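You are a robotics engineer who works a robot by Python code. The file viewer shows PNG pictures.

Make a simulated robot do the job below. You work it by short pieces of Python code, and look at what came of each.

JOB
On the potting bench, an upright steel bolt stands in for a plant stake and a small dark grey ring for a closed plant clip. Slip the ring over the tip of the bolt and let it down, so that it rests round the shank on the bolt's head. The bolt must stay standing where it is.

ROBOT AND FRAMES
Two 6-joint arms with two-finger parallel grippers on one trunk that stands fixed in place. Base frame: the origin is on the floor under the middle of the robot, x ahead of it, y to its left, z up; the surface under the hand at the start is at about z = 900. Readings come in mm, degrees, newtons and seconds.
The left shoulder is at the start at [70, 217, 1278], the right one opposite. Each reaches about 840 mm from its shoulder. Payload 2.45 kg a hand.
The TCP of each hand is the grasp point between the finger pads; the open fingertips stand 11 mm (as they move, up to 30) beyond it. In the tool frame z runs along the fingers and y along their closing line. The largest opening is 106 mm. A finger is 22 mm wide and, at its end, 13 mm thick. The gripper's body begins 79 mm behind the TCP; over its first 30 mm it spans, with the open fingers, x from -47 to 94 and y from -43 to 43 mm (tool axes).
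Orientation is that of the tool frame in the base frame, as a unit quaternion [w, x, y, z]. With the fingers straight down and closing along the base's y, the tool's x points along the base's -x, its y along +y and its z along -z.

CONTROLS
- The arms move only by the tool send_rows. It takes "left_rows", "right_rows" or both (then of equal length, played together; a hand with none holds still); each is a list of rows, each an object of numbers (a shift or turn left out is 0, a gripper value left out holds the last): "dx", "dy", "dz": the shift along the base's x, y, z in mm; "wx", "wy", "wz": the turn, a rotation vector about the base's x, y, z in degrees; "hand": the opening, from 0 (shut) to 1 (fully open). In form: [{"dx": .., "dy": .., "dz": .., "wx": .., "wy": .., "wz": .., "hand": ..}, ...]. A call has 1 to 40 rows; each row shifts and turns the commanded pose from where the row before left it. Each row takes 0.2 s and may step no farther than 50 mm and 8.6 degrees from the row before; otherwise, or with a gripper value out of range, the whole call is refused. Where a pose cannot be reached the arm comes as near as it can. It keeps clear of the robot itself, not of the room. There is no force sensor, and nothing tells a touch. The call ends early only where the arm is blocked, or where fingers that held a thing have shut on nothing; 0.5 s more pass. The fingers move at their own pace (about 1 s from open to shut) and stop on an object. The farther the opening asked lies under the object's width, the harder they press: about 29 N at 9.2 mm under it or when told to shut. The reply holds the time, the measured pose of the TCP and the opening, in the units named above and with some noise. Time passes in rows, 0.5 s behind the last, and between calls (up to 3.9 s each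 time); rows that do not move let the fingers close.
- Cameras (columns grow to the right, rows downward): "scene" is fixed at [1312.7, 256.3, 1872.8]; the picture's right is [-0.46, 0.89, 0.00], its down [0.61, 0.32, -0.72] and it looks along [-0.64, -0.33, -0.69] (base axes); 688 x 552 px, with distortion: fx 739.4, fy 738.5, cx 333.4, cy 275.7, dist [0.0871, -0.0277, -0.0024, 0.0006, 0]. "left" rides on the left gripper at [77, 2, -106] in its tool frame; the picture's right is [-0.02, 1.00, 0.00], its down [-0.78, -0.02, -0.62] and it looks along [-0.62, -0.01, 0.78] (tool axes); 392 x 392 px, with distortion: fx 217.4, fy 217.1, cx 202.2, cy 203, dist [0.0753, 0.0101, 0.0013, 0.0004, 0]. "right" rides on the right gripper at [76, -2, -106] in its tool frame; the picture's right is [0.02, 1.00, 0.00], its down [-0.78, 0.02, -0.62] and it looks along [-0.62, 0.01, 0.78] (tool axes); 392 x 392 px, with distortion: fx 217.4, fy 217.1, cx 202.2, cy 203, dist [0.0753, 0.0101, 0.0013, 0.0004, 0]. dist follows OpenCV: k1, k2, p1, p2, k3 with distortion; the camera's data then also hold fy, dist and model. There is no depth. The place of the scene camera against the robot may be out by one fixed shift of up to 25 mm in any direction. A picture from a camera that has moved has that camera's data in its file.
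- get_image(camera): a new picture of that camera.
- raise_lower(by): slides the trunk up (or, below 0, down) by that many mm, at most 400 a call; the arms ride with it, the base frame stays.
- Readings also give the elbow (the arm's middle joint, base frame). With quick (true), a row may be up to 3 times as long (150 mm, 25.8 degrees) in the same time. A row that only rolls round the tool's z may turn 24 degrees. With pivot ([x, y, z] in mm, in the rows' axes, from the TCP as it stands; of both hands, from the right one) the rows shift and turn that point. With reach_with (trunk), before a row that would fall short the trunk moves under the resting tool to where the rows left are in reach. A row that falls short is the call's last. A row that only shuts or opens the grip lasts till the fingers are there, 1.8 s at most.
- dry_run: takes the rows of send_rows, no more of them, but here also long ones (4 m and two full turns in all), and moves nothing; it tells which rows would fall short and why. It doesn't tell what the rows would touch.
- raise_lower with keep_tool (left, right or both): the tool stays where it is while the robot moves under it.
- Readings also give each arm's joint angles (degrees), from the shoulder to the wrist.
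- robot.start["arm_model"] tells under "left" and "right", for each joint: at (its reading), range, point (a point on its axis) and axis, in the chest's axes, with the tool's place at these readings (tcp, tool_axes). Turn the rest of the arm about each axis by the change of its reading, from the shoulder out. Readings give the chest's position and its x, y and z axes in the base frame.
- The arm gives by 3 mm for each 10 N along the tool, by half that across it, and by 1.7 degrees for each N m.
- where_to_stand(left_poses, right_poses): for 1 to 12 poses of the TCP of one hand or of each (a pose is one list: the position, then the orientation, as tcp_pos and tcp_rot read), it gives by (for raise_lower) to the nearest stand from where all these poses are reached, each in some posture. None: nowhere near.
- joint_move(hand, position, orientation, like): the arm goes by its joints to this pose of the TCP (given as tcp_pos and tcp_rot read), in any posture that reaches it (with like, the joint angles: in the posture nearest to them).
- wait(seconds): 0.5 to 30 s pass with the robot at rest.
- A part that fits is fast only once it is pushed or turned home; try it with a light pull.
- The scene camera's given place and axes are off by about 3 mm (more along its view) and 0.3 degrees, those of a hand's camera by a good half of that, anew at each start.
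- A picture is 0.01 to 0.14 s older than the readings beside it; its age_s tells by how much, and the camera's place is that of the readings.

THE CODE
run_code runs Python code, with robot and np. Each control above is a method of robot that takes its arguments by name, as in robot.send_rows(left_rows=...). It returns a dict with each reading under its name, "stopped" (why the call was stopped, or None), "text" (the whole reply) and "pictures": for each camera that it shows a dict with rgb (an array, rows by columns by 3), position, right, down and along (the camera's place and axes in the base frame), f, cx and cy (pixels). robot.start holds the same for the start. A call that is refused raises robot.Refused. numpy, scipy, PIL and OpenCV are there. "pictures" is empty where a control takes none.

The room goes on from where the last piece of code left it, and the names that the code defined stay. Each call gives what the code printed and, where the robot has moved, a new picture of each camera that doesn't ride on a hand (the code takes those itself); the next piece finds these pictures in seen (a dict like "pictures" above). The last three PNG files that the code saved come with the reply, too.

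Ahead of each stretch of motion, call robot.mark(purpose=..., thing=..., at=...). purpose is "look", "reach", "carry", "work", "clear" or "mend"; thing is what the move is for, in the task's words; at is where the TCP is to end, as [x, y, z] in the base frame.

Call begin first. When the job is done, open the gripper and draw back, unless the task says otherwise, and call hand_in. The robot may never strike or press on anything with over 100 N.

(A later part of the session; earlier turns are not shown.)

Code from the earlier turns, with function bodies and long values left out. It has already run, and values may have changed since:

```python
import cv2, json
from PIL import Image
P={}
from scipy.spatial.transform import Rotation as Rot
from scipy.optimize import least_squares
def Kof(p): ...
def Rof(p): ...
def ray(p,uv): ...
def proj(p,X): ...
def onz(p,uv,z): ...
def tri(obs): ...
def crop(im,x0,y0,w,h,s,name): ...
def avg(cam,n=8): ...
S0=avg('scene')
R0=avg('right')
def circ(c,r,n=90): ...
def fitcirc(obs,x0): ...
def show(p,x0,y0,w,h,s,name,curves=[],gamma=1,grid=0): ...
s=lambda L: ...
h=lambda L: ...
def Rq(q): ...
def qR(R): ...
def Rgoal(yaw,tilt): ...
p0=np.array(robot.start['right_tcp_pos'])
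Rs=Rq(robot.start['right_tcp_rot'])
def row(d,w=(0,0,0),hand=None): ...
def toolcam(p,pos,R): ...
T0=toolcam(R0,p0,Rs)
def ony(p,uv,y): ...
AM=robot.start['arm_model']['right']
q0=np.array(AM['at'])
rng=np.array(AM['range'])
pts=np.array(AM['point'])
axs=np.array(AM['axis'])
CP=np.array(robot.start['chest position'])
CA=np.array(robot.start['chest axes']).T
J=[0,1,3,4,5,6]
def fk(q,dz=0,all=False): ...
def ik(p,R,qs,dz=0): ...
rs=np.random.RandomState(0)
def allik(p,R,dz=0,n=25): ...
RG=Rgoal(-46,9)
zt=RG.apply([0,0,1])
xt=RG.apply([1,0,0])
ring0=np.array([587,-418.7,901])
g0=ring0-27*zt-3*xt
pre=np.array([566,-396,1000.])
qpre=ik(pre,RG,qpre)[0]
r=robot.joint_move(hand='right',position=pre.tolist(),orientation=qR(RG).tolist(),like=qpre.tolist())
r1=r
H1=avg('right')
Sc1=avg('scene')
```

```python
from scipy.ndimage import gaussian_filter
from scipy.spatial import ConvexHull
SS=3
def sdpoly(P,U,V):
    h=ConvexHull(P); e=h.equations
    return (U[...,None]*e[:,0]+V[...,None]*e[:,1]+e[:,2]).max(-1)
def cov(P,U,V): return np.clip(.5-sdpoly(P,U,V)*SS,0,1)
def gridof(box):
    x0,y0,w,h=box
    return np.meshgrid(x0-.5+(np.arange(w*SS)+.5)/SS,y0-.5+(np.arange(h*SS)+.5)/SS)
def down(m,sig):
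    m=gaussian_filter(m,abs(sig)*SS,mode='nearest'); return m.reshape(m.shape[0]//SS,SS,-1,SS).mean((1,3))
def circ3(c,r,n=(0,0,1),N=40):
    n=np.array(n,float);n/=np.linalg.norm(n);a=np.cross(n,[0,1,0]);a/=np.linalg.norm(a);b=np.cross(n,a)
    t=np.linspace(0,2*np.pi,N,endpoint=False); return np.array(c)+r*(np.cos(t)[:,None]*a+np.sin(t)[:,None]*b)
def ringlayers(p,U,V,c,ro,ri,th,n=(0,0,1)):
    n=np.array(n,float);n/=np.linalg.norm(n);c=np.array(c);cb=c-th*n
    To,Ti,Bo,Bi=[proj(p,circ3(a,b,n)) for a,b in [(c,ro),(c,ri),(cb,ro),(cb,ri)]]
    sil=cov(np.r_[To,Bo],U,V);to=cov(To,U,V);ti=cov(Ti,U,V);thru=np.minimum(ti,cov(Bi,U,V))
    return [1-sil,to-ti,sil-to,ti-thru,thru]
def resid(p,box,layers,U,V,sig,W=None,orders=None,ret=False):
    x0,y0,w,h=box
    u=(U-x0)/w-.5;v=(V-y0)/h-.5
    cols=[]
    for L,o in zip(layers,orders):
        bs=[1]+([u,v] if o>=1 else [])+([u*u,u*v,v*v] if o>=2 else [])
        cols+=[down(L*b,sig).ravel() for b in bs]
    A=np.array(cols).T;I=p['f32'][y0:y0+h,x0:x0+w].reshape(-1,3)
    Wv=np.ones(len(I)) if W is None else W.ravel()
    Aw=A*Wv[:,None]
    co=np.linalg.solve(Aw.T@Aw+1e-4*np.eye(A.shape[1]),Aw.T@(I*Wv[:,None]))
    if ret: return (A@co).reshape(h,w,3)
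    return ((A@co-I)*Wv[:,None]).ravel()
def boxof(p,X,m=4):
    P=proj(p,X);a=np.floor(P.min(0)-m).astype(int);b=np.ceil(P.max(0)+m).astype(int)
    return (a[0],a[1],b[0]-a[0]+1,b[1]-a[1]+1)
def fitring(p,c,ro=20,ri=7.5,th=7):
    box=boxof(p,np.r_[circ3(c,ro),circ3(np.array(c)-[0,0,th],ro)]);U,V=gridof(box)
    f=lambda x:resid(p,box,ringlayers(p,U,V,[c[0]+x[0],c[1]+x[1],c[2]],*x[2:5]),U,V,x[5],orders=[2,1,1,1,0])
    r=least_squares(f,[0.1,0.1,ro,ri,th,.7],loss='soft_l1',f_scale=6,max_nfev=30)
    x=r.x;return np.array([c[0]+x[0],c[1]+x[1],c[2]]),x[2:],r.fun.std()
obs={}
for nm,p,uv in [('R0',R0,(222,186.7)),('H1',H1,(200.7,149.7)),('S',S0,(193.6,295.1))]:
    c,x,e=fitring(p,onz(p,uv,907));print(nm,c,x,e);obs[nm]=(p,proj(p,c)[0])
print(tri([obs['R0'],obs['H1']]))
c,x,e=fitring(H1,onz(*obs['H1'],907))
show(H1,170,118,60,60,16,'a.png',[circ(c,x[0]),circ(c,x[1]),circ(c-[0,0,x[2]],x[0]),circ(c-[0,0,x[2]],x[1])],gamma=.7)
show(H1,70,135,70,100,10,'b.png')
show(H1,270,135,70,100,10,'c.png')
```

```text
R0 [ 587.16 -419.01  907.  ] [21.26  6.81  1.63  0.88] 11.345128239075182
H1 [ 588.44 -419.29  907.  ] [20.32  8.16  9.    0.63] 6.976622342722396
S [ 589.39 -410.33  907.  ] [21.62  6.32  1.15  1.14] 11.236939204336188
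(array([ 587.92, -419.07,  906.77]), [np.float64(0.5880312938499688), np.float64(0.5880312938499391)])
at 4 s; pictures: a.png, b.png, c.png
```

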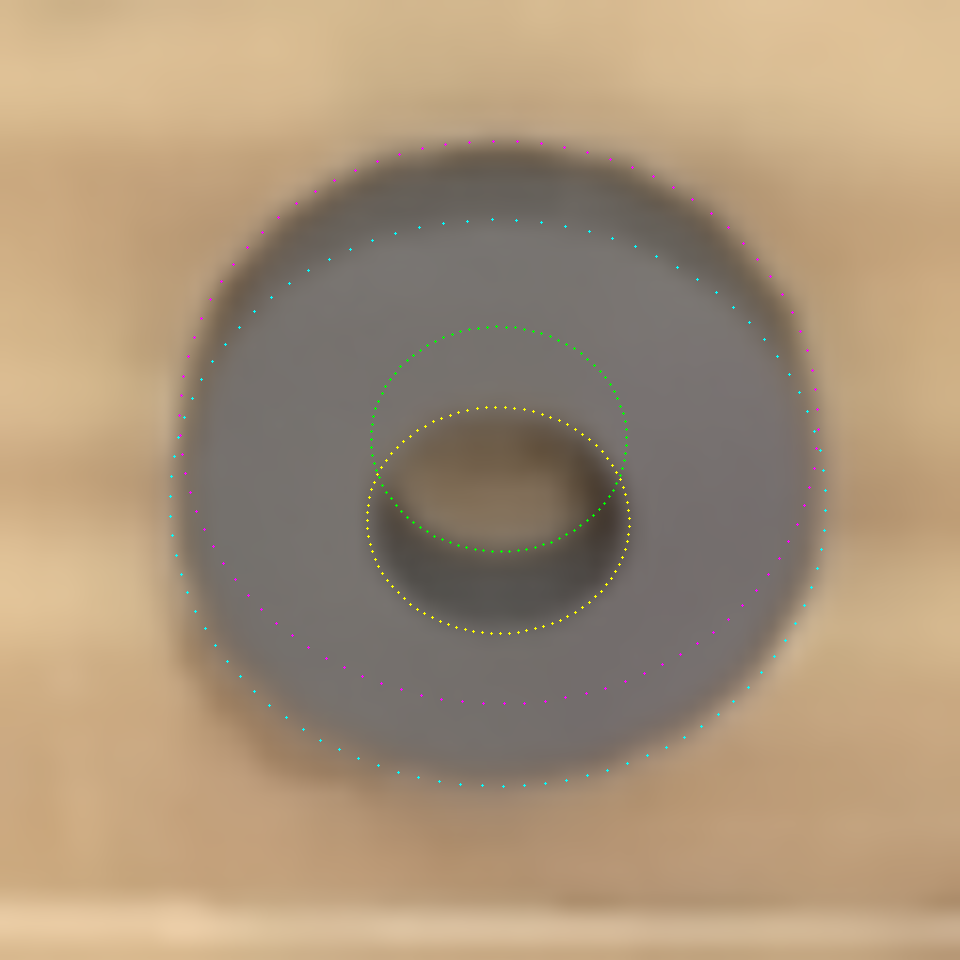

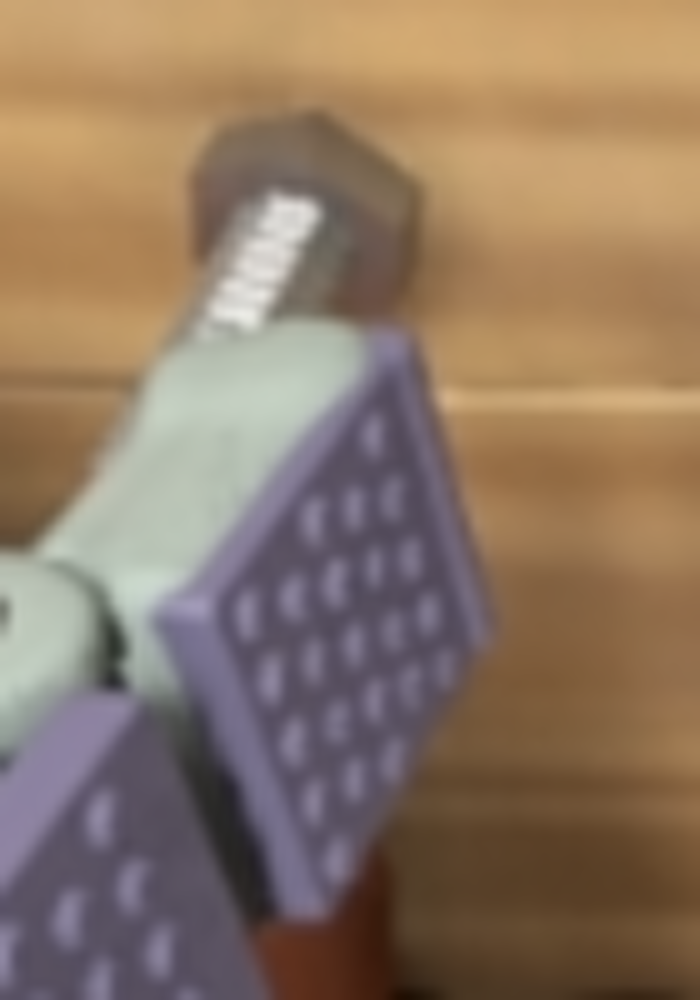

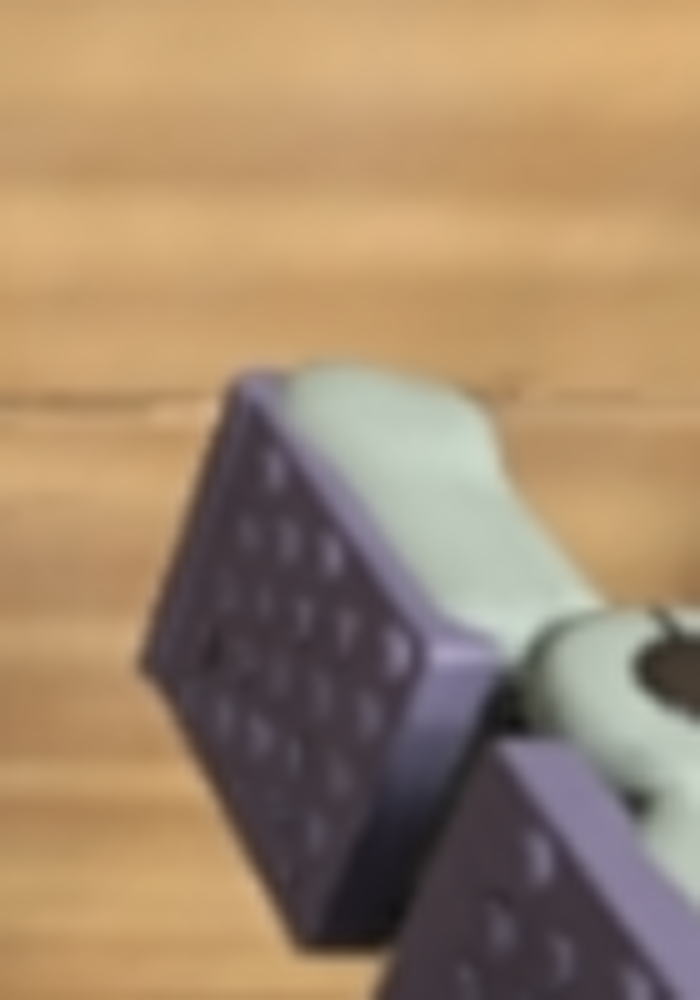

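```python
def ease(n):
    t=np.linspace(0,1,n+1); return np.diff(t*t*(3-2*t))
def pose(r): return np.array(r['right_tcp_pos']),Rq(r['right_tcp_rot'])
def brief(r): print(r['t'],r['stopped'],r['right_tcp_pos'],r['right_tcp_rot'],r['right_finger_gap'],r['right_joint angles'],r['chest position'])
ringc=np.array([588.2,-419.2,903.3])
g=ringc-23*zt-2.5*xt; print(g)
tgt=g-22*zt
d=tgt-pre
r=robot.send_rows(right_rows=[row(d*e,hand=56/106) for e in ease(6)])
cmd=tgt.copy();print(cmd);brief(r);r2=r
H2=avg('right');Sc2=avg('scene')
show(H2,0,0,392,392,3,'a.png',[circ([588.4,-419.3,907],20.3),circ([524,-499,946],6,20)])
show(Sc2,130,170,140,150,7,'b.png')
```

```text
[ 587.42 -418.39  926.41]
[ 585.03 -415.91  948.14]
5.1 None [584.4, -416.7, 948.8] [0.071, 0.389, 0.918, -0.031] 55.6 [35.6, 24.9, 0.0, 74.2, 15.7, -103.9, 37.0] [5.5, -0.4, 1278.3]
at 5 s; pictures: scene, a.png, b.png
```

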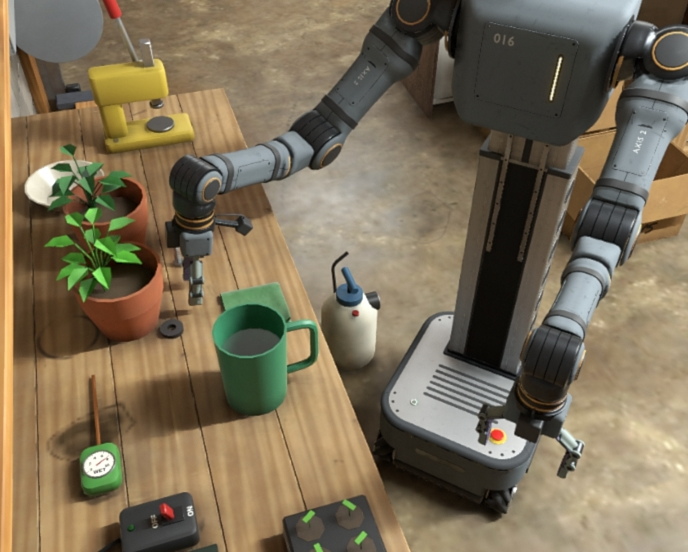

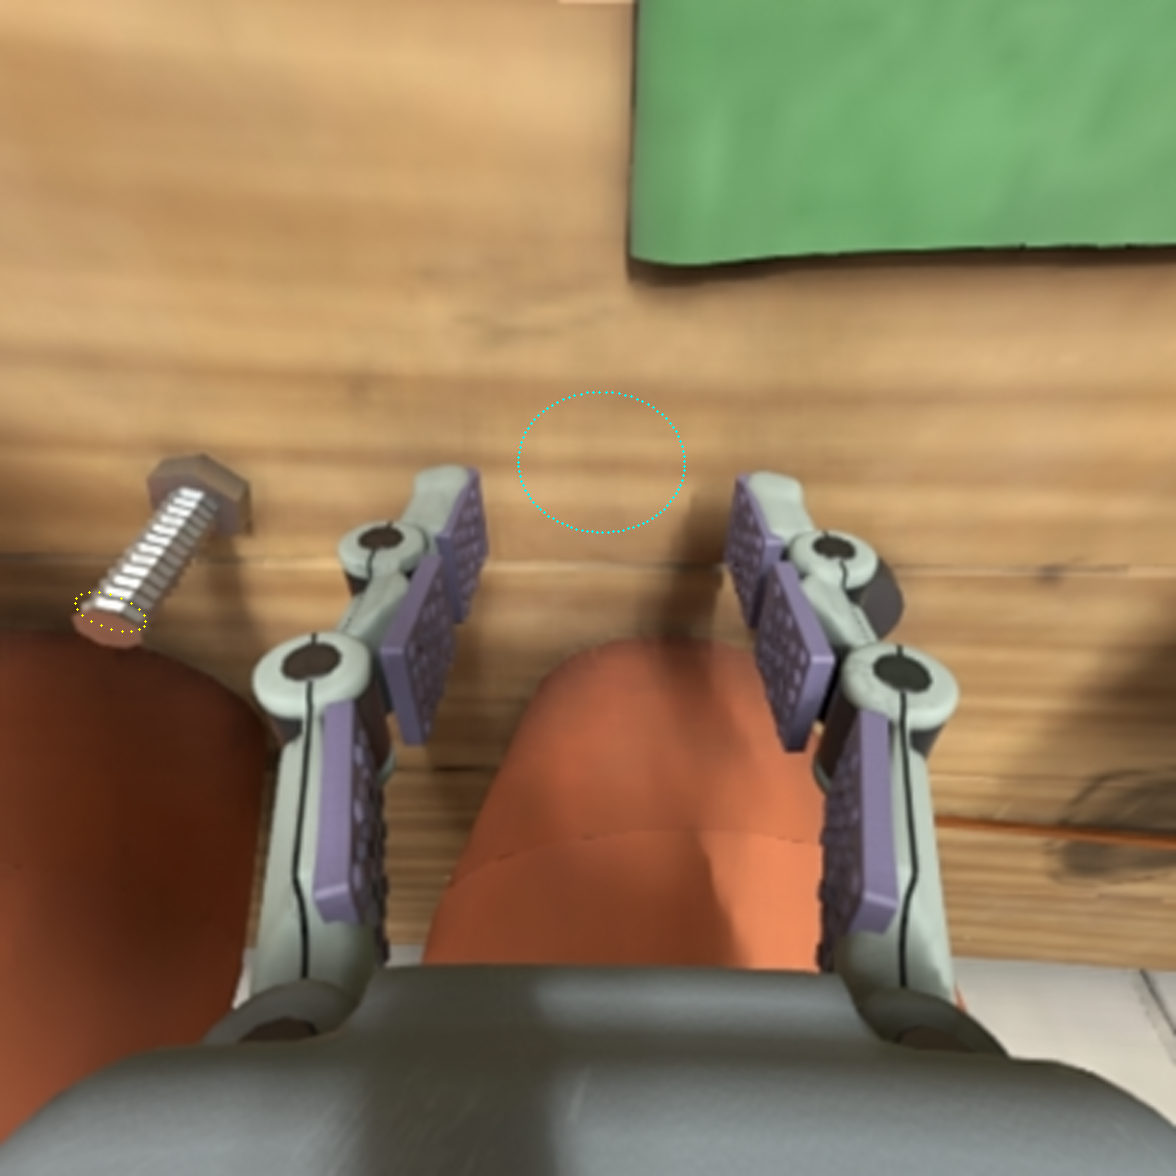

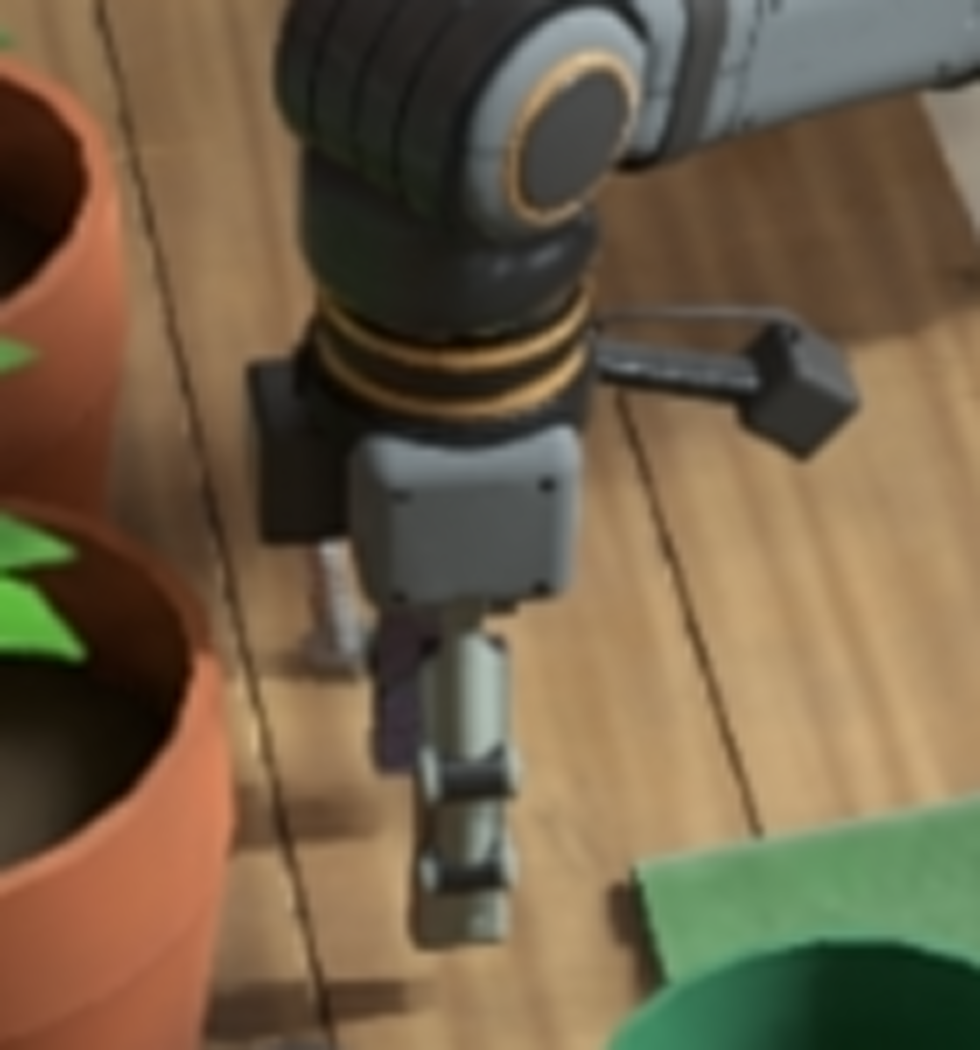

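```python
show(Sc2,140,295,65,65,15,'a.png')
print('old',onz(S0,(193.6,295.1),907),'new',onz(Sc2,(170.5,327),907))
show(H2,220,140,100,100,10,'b.png')
show(H2,100,140,100,100,10,'c.png')
d=np.abs(Sc2['f32']-S0['f32']).mean(2)
print(d[240:340,70:150].mean(),d[310:410,215:310].mean())
```

```text
old [ 587.44 -411.2   907.  ] new [ 670.65 -400.99  907.  ]
7.81075 0.79465795
at 5 s; pictures: a.png, b.png, c.png
```

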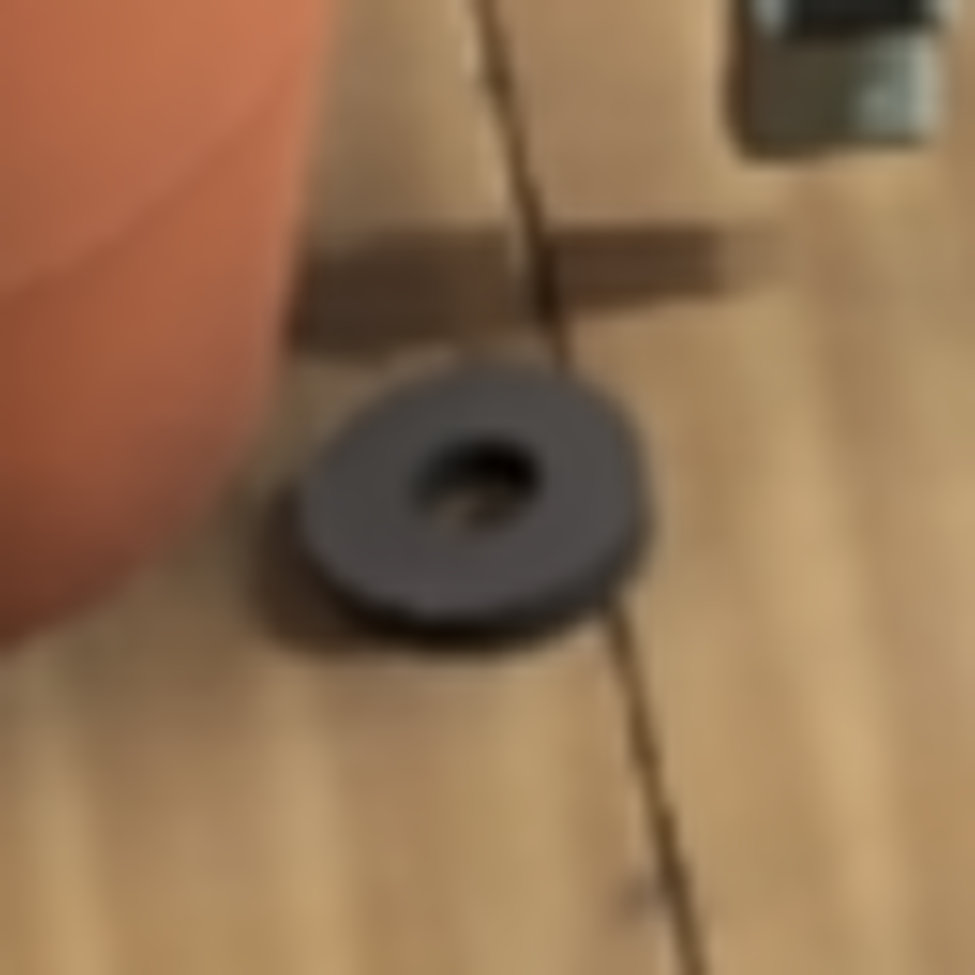

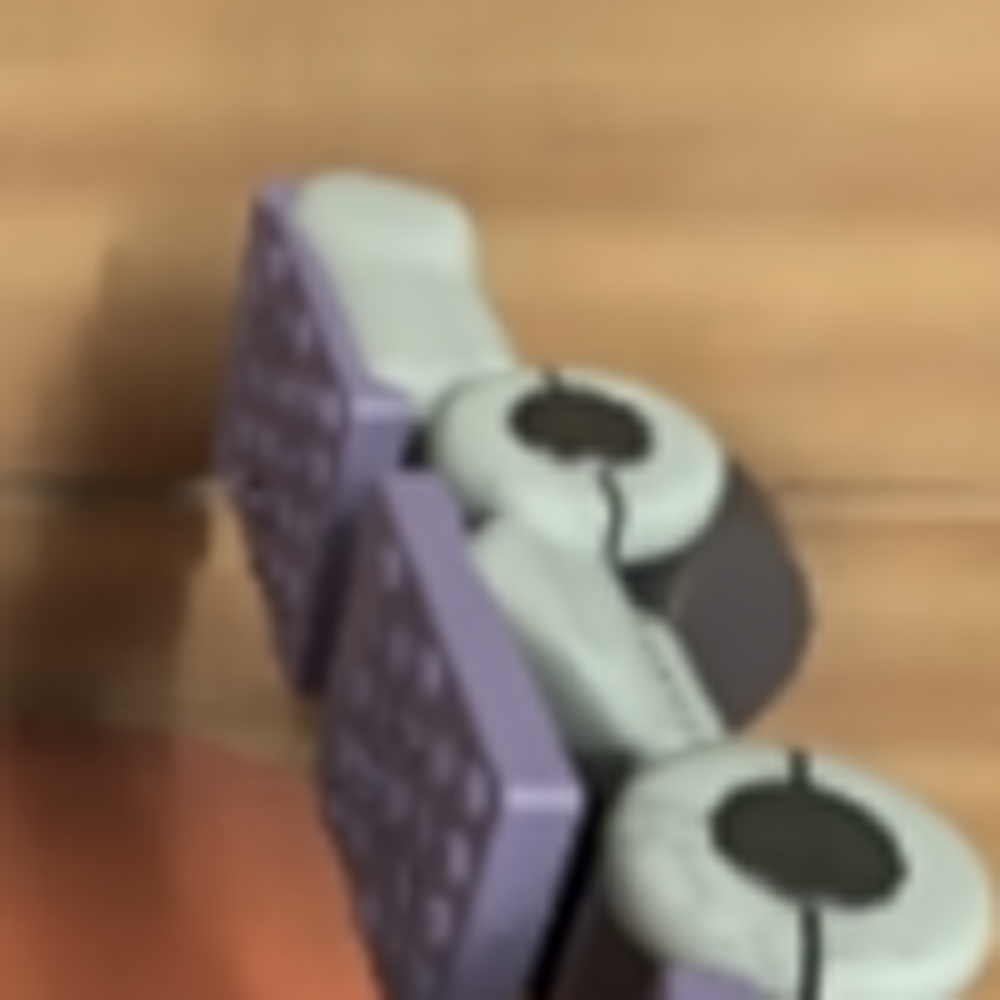

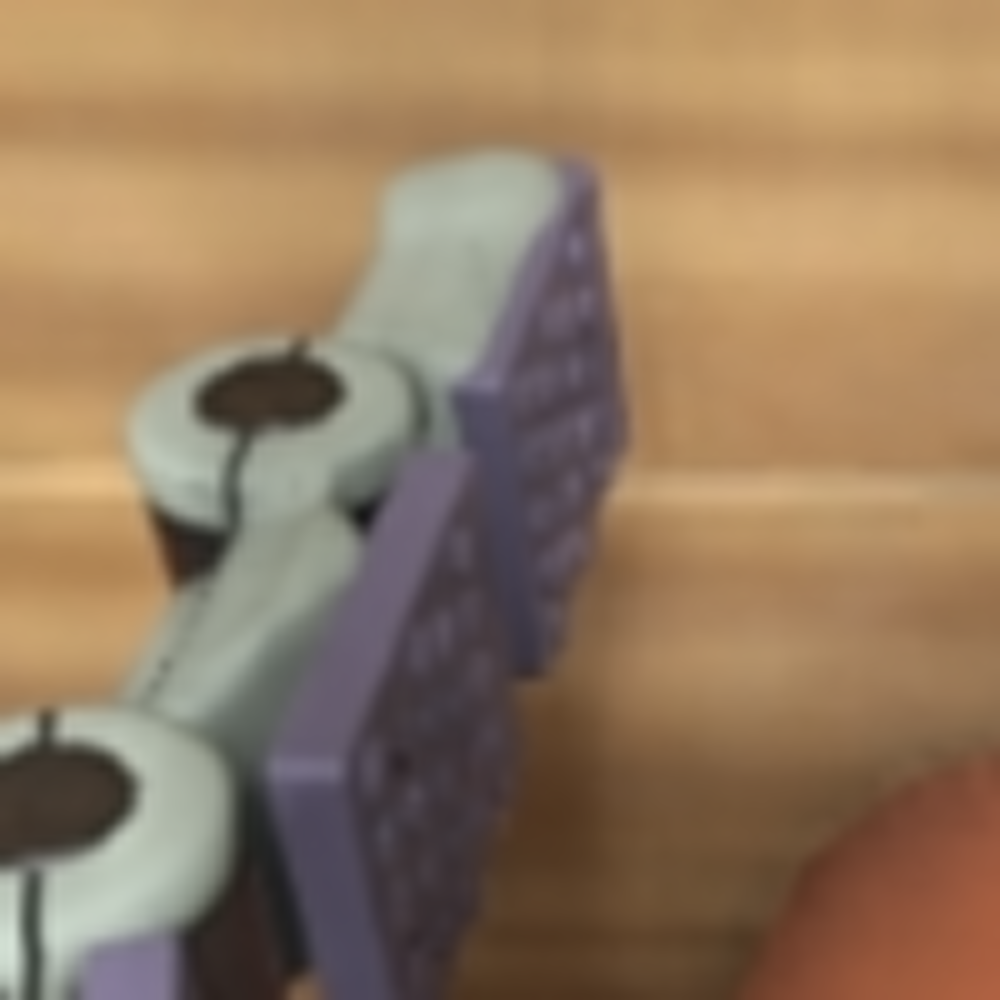

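```python
np.set_printoptions(precision=3,suppress=True)
p2,R2=pose(r2);p1,R1=pose(r1)
T2=toolcam(H2,p2,R2);T1=toolcam(H1,p1,R1)
print(T1['position'],T2['position'],Rof(T2))
def pair(T,uvl,uvr,gap):
    o,dl=ray(T,uvl);o,dr=ray(T,uvr)
    s=np.linalg.lstsq(np.c_[-dl,dr],np.array([0,gap,0]),rcond=None)[0]
    return o+s[0]*dl,o+s[1]*dr
c=lambda x0,y0,u,v,s=10:(x0+u/s-.5,y0+v/s-.5)
for l,rr in [((597,165),(258,185)),((631,443),(212,468)),((497,390),(350,410)),((552,672),(303,695))]:
    print('56',*pair(T2,c(100,140,*l),c(220,140,*rr),55.6))
for l,rr in [((410,335),(232,378)),((494,635),(138,668)),((208,605),(432,652)),((330,915),(298,950))]:
    print('106',*pair(T1,c(70,135,*l),c(270,135,*rr),105.8))
# bench height by photo-consistency
def ortho(p,z,xs,ys):
    X,Y=np.meshgrid(xs,ys);W=np.array([588,-419,0])+X[...,None]*np.array([.7193,.6947,0])+Y[...,None]*np.array([.6947,-.7193,0]);W[...,2]=z
    uv=proj(p,W.reshape(-1,3)).reshape(*X.shape,2).astype(np.float32)
    return cv2.remap(p['f32'],uv[...,0],uv[...,1],cv2.INTER_CUBIC)
xs=np.arange(-150,150,.5);ys=np.arange(-110,110,.5)
Image.fromarray(np.clip(np.vstack([np.hstack([ortho(H1,900,xs,ys),ortho(H2,900,xs,ys)]),np.hstack([ortho(R0,900,xs,ys),ortho(Sc2,900,xs,ys)])]),0,255).astype(np.uint8)).save('a.png')
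pc=np.array([688.6,-488.])
cs=[circ([*pc,1022.4],74.5),circ([*pc,900],48),circ([*pc,970],68)]
show(H1,130,180,180,160,6,'b.png',cs)
show(H2,15,140,80,85,12,'c.png')
```

```text
[  75.997   -0.389 -106.52 ] [  74.676    0.989 -105.301] [[ 0.024  1.     0.   ]
 [-0.782  0.019 -0.623]
 [-0.622  0.015  0.783]]
56 [ 10.117 -25.152  23.693] [10.051 30.448 23.66 ]
56 [-11.588 -25.046  24.211] [-12.143  30.546  23.839]
56 [ 12.571 -25.413  -7.328] [12.634 30.187 -7.288]
56 [ -6.791 -24.742  -7.18 ] [-7.036 30.857 -7.384]
106 [ 11.779 -51.866   5.868] [11.191 53.93   5.53 ]
106 [ -9.881 -51.834   5.788] [-10.283  53.963   5.479]
106 [ 12.916 -51.873 -22.032] [ 12.434  53.924 -22.395]
106 [ -8.027 -51.866 -21.521] [ -8.341  53.932 -21.832]
at 5 s; pictures: a.png, b.png, c.png
```

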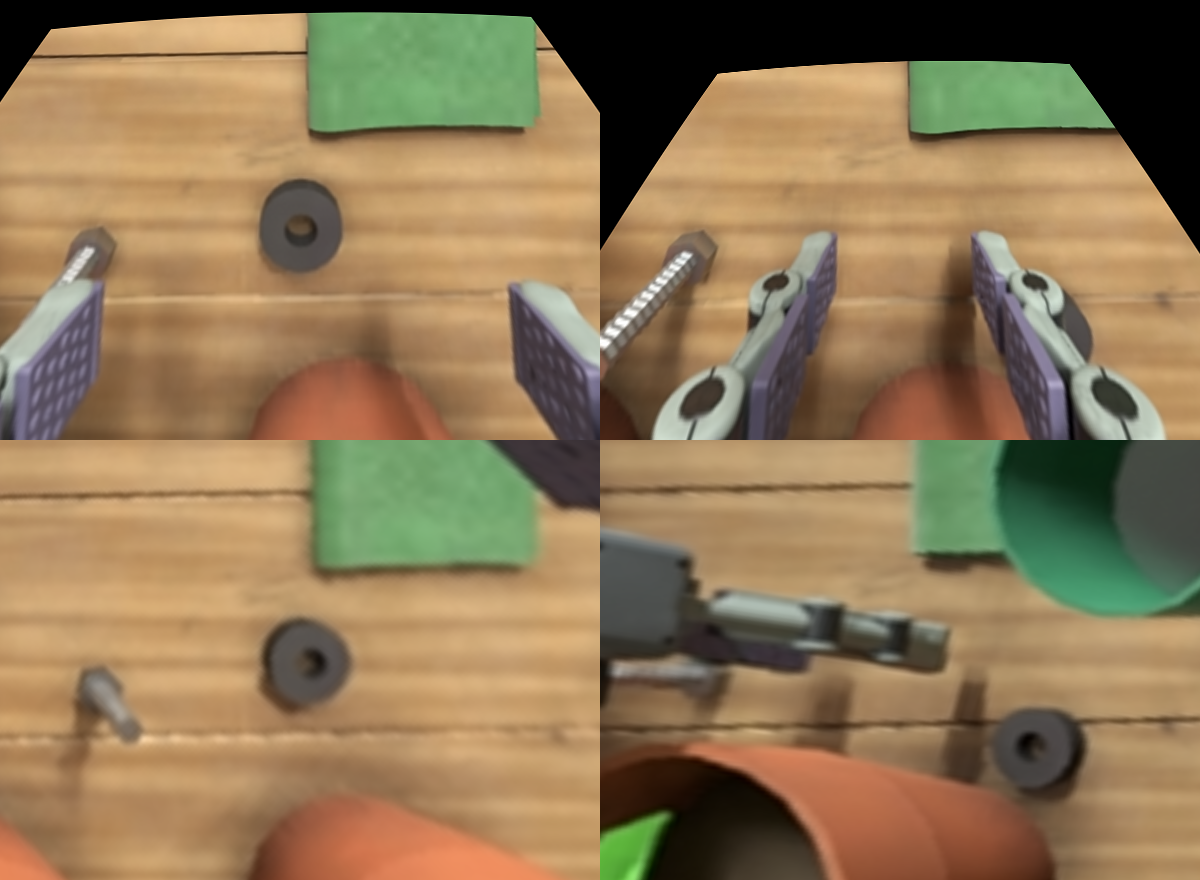

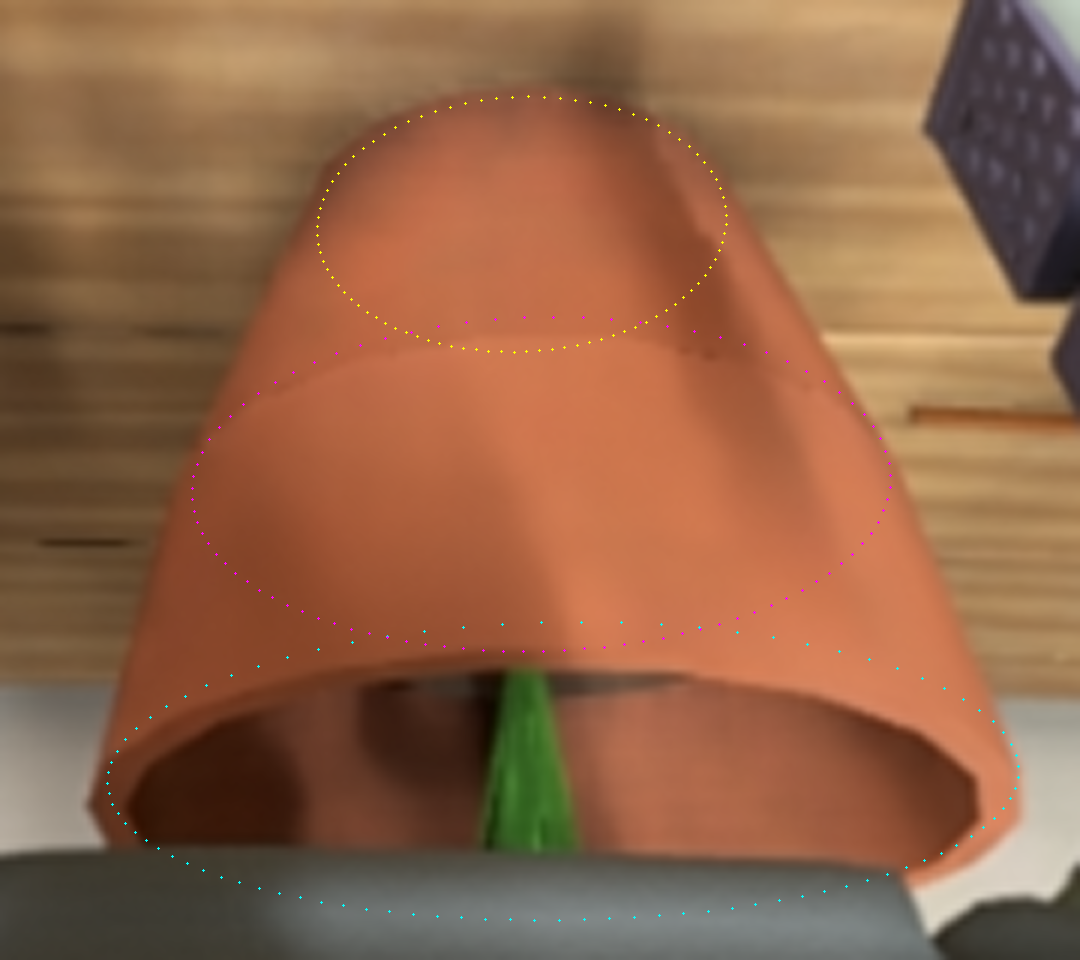

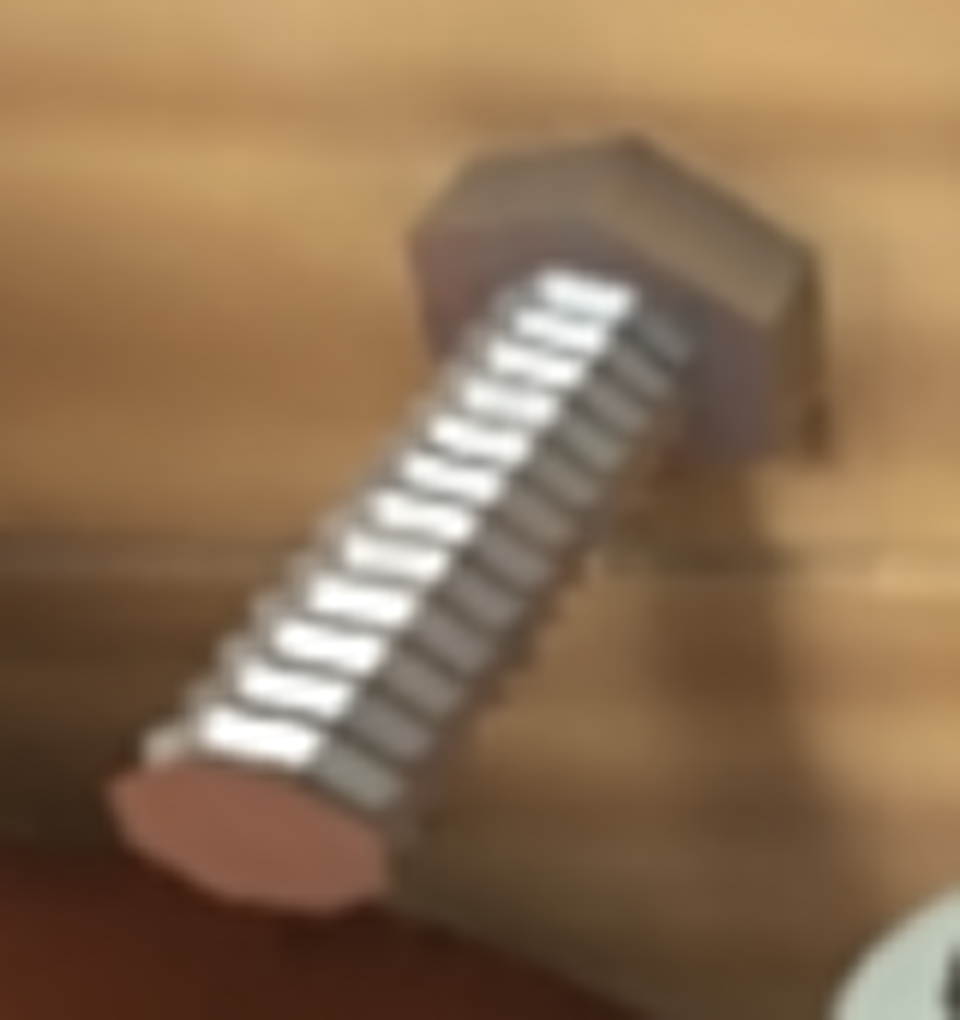

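```python
np.set_printoptions(precision=4,suppress=True)
for T in (T0,T1,T2): print(T['position'],Rof(T).ravel())
print(H2['position'],H2['along'])
for k in range(3):
    q=robot.get_image(camera='right')['pictures']['right'];print(q['position'],q['along'],q['right'],q['age_s'])
H2b=avg('right');Sc2b=avg('scene')
print(np.abs(H2b['f32']-H2['f32']).mean(),np.abs(Sc2b['f32']-Sc2['f32'])[310:345,155:190].mean())
g=lambda p:cv2.cvtColor(p['f32'],cv2.COLOR_RGB2GRAY)
print(cv2.phaseCorrelate(g(H2)[20:140,100:300].astype(float),g(H2b)[20:140,100:300].astype(float),cv2.createHanningWindow((200,120),cv2.CV_64F)))
print(r2.keys()); print(r2['text'])
```

```text
[  75.2098   -1.3    -104.8498] [ 0.0221  0.9998 -0.0008 -0.7831  0.0168 -0.6218 -0.6215  0.0144  0.7833]
[  75.9974   -0.3889 -106.5204] [ 0.0203  0.9998 -0.0013 -0.7836  0.0152 -0.6211 -0.6209  0.0137  0.7837]
[  74.6762    0.989  -105.3006] [ 0.024   0.9997  0.     -0.7822  0.0188 -0.6227 -0.6225  0.0149  0.7825]
[ 522.6 -351.2 1041.3] [ 0.5217 -0.5192 -0.677 ]
[ 522.6 -351.2 1041.3] [ 0.5217 -0.5192 -0.677 ] [ 0.7019  0.7123 -0.0054] 0.027
[ 522.6 -351.2 1041.3] [ 0.5217 -0.5192 -0.677 ] [ 0.7019  0.7123 -0.0054] 0.027
[ 522.6 -351.2 1041.3] [ 0.5217 -0.5192 -0.677 ] [ 0.7019  0.7123 -0.0054] 0.027
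5.8562956 0.30989796
((-0.024415786280030716, -0.006105804694897188), 0.9312275809215824)
dict_keys(['stopped', 'text', 't', 'left_tcp_pos', 'left_tcp_rot', 'left_finger_gap', 'left_joint angles', 'left_elbow', 'right_tcp_pos', 'right_tcp_rot', 'right_finger_gap', 'right_joint angles', 'right_elbow', "right joints allow a turn about the tool's z of", 'trunk travel left (down, up)', 'chest position', 'chest axes', 'pictures'])
t: 5.1
left_tcp_pos: [640.4, 215.1, 927.6]
left_tcp_rot: [-0.001, 0.001, 1.0, 0.002]
left_finger_gap: 105.7
left_joint angles: [49.5, -0.1, 0.0, 52.7, -0.2, -102.1, -0.1]
left_elbow: [315.1, 215.1, 1106.5]
right_tcp_pos: [584.4, -416.7, 948.8]
right_tcp_rot: [0.071, 0.389, 0.918, -0.031]
right_finger_gap: 55.6
right_joint angles: [35.6, 24.9, 0.0, 74.2, 15.7, -103.9, 37.0]
right_elbow: [249.7, -344.2, 1075.3]
right joints allow a turn about the tool's z of: [130.0, -210.0]
trunk travel left (down, up): [-750.0, 190.0]
chest position: [5.5, -0.4, 1278.3]
chest axes: [[1.0, 0.0, -0.0039], [0.0, 1.0, 0.0007], [0.0039, -0.0007, 1.0]]
at 5 s; pictures: none, as the robot has not moved
```

```python
q=robot.get_image(camera='left')['pictures']['left'];print(q['position'],q['along'],q['right']);print(P['left']['position'],P['left']['along'],P['left']['right'])
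Rm=Rot.from_matrix(np.mean([Rof(T) for T in (T0,T1,T2)],0)).as_matrix()
tm=np.array([76,-2,-106.])
def fromtcp(p,pos,R,tm_=None,Rm_=None):
    q=dict(p);q['position']=pos+R.apply(tm if tm_ is None else tm_)
    M=R.apply(Rm if Rm_ is None else Rm_);q['right'],q['down'],q['along']=M;return q
A0,A1,A2=fromtcp(R0,p0,Rs),fromtcp(H1,p1,R1),fromtcp(H2,p2,R2)
def hp(im,s1=1.5,s2=10):
    x=np.log(np.clip(im.mean(2),5,255)); return gaussian_filter(x,s1)-gaussian_filter(x,s2)
def match(pa,pb,z,cx,cy,w,h,s1=1.5):
    xs=np.arange(cx-w,cx+w,.5);ys=np.arange(cy-h,cy+h,.5)
    a=hp(ortho(pa,z,xs,ys),s1);a/=a.std()
    def f(x):
        b=hp(ortho(pb,z,xs+x[0]-10,ys+x[1]-10),s1);return (b/b.std()-a).ravel()
    r=least_squares(f,[10,10],diff_step=.03);return r.x-10,1-r.fun.var()/2
for nm,(a,b,c_) in [('given',(R0,H1,H2)),('tcp',(A0,A1,A2))]:
  for z in (897,900,903):
    print(nm,z)
    for reg in [(-50,-25,25,18),(-15,-42,17,12),(-45,-58,40,15),(60,-25,35,15)]:
        print('  ',reg,*match(b,c_,z,*reg),' | ',*match(b,a,z,*reg,s1=3))
```

```text
[ 563.9  216.6 1033.7] [ 0.6192 -0.0138 -0.7851] [0.024  0.9997 0.0014]
[ 563.7  216.6 1033.7] [ 0.62   -0.0144 -0.7844] [0.024  0.9997 0.0006]
given 897
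   (-50, -25, 25, 18) [0.2484 1.6953] 0.9689404  |  [ 2.0784 -1.1199] 0.9934043
   (-15, -42, 17, 12) [0.3917 1.4358] 0.97988117  |  [ 1.1678 -1.1013] 0.95499736
   (-45, -58, 40, 15) [0.1925 1.2835] 0.99441296  |  [ 1.8487 -0.7121] 0.98842156
   (60, -25, 35, 15) [1.3416 1.4297] 0.98737717  |  [ 2.0549 -1.5024] 0.9898832
given 900
   (-50, -25, 25, 18) [0.4828 1.7223] 0.969504  |  [ 0.0416 -0.5039] 0.99469674
   (-15, -42, 17, 12) [0.4545 1.542 ] 0.9801084  |  [-0.6246 -0.5486] 0.9624989
   (-45, -58, 40, 15) [0.411  1.5249] 0.99476624  |  [ 0.0129 -0.4063] 0.9910571
   (60, -25, 35, 15) [1.2903 1.5211] 0.9856908  |  [ 0.452  -0.8651] 0.98960096
given 903
   (-50, -25, 25, 18) [0.7843 1.7524] 0.9706427  |  [-2.0248  0.1154] 0.99480414
   (-15, -42, 17, 12) [0.5702 1.661 ] 0.9780425  |  [-2.2993 -0.0787] 0.95583576
   (-45, -58, 40, 15) [0.6532 1.7446] 0.9939363  |  [-1.8368 -0.0983] 0.99117666
   (60, -25, 35, 15) [1.1889 1.5122] 0.9819608  |  [-1.2027 -0.1889] 0.9908699
tcp 897
   (-50, -25, 25, 18) [-1.2082  0.0843] 0.96215814  |  [ 3.0411 -0.9105] 0.993108
   (-15, -42, 17, 12) [-0.7419 -0.0952] 0.98420453  |  [ 2.4879 -0.9007] 0.9627035
   (-45, -58, 40, 15) [-1.2104 -0.461 ] 0.9935252  |  [ 2.6569 -0.6597] 0.98724204
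   (60, -25, 35, 15) [0.3307 0.2766] 0.9856583  |  [ 3.3443 -1.0903] 0.9909814
tcp 900
   (-50, -25, 25, 18) [-0.9267  0.1079] 0.96065325  |  [ 1.0069 -0.2903] 0.99444157
   (-15, -42, 17, 12) [-0.7889  0.0279] 0.9845234  |  [ 0.7624 -0.3951] 0.9648868
   (-45, -58, 40, 15) [-1.0295 -0.2019] 0.99426866  |  [ 0.8188 -0.3582] 0.989716
   (60, -25, 35, 15) [0.3022 0.3935] 0.98721117  |  [ 1.5483 -0.4241] 0.9913811
tcp 903
   (-50, -25, 25, 18) [-0.6664  0.1497] 0.95996416  |  [-1.0398  0.3433] 0.99475384
   (-15, -42, 17, 12) [-0.8358  0.1627] 0.98333985  |  [-0.8594  0.0762] 0.956316
   (-45, -58, 40, 15) [-0.8119  0.0333] 0.9938906  |  [-0.998  -0.0353] 0.98983717
   (60, -25, 35, 15) [0.2112 0.4172] 0.9854291  |  [-0.0058  0.2905] 0.99251395
at 5 s; pictures: none, as the robot has not moved
```

```python
np.set_printoptions(precision=2,suppress=True)
ex=np.array([.7193,.6947,0]);ey=np.array([.6947,-.7193,0])
ZB=900.5
def sh(p,s):
    q=dict(p);q['position']=p['position']+s;return q
shift=np.array([1.,-7,0])
for it in range(2):
    ds=[]
    for reg in [(-50,-25,25,18),(-25,-42,17,12),(-45,-58,40,15),(-90,-50,45,25)]:
        d,cc=match(A1,sh(S0,shift),ZB,*reg,s1=3);print(reg,d,cc);ds.append(d)
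    d=np.median(ds,0);shift-=d[0]*ex+d[1]*ey;print(shift)
cr,x,e=fitring(A1,onz(A1,obs['H1'][1],908.5));print(cr,x,onz(sh(S0,shift),(193.6,295.1),908.5))
def fing(p,R,gap,zt_,y0=0):
    out=[]
    for sg in (-1,1):
        for y in (gap/2,gap/2+13):
            out+=[[x,sg*y+y0,zt_] for x in np.linspace(-11,11,12)]
    return p+R.apply(out)
show(sh(Sc2,shift),170,255,50,60,18,'a.png',[fing(p2,R2,55.6,23.1),fing(p2,R2,55.6,28)])
show(sh(Sc1,shift),180,215,55,80,14,'b.png',[fing(p1,R1,105.8,6.2),fing(p1,R1,105.8,11)])
show(sh(S0,shift),165,55,100,80,11,'c.png',[fing(p0,Rs,105.8,6.2),fing(p0,Rs,105.8,11)])
```

```text
(-50, -25, 25, 18) [1.4  1.25] 0.9287807
(-25, -42, 17, 12) [4.8  1.37] 0.9761333
(-45, -58, 40, 15) [4.56 1.71] 0.98501295
(-90, -50, 45, 25) [5.6 1.7] 0.9845332
[-3.43 -9.15  0.  ]
(-50, -25, 25, 18) [-3.29 -0.28] 0.92885625
(-25, -42, 17, 12) [ 0.14 -0.16] 0.9761218
(-45, -58, 40, 15) [-0.14  0.17] 0.9850056
(-90, -50, 45, 25) [0.92 0.16] 0.9845398
[-3.43 -9.15  0.  ]
[ 586.61 -419.66  908.5 ] [20.12  8.07  8.92  0.64] [ 585.13 -419.3   908.5 ]
at 5 s; pictures: a.png, b.png, c.png
```

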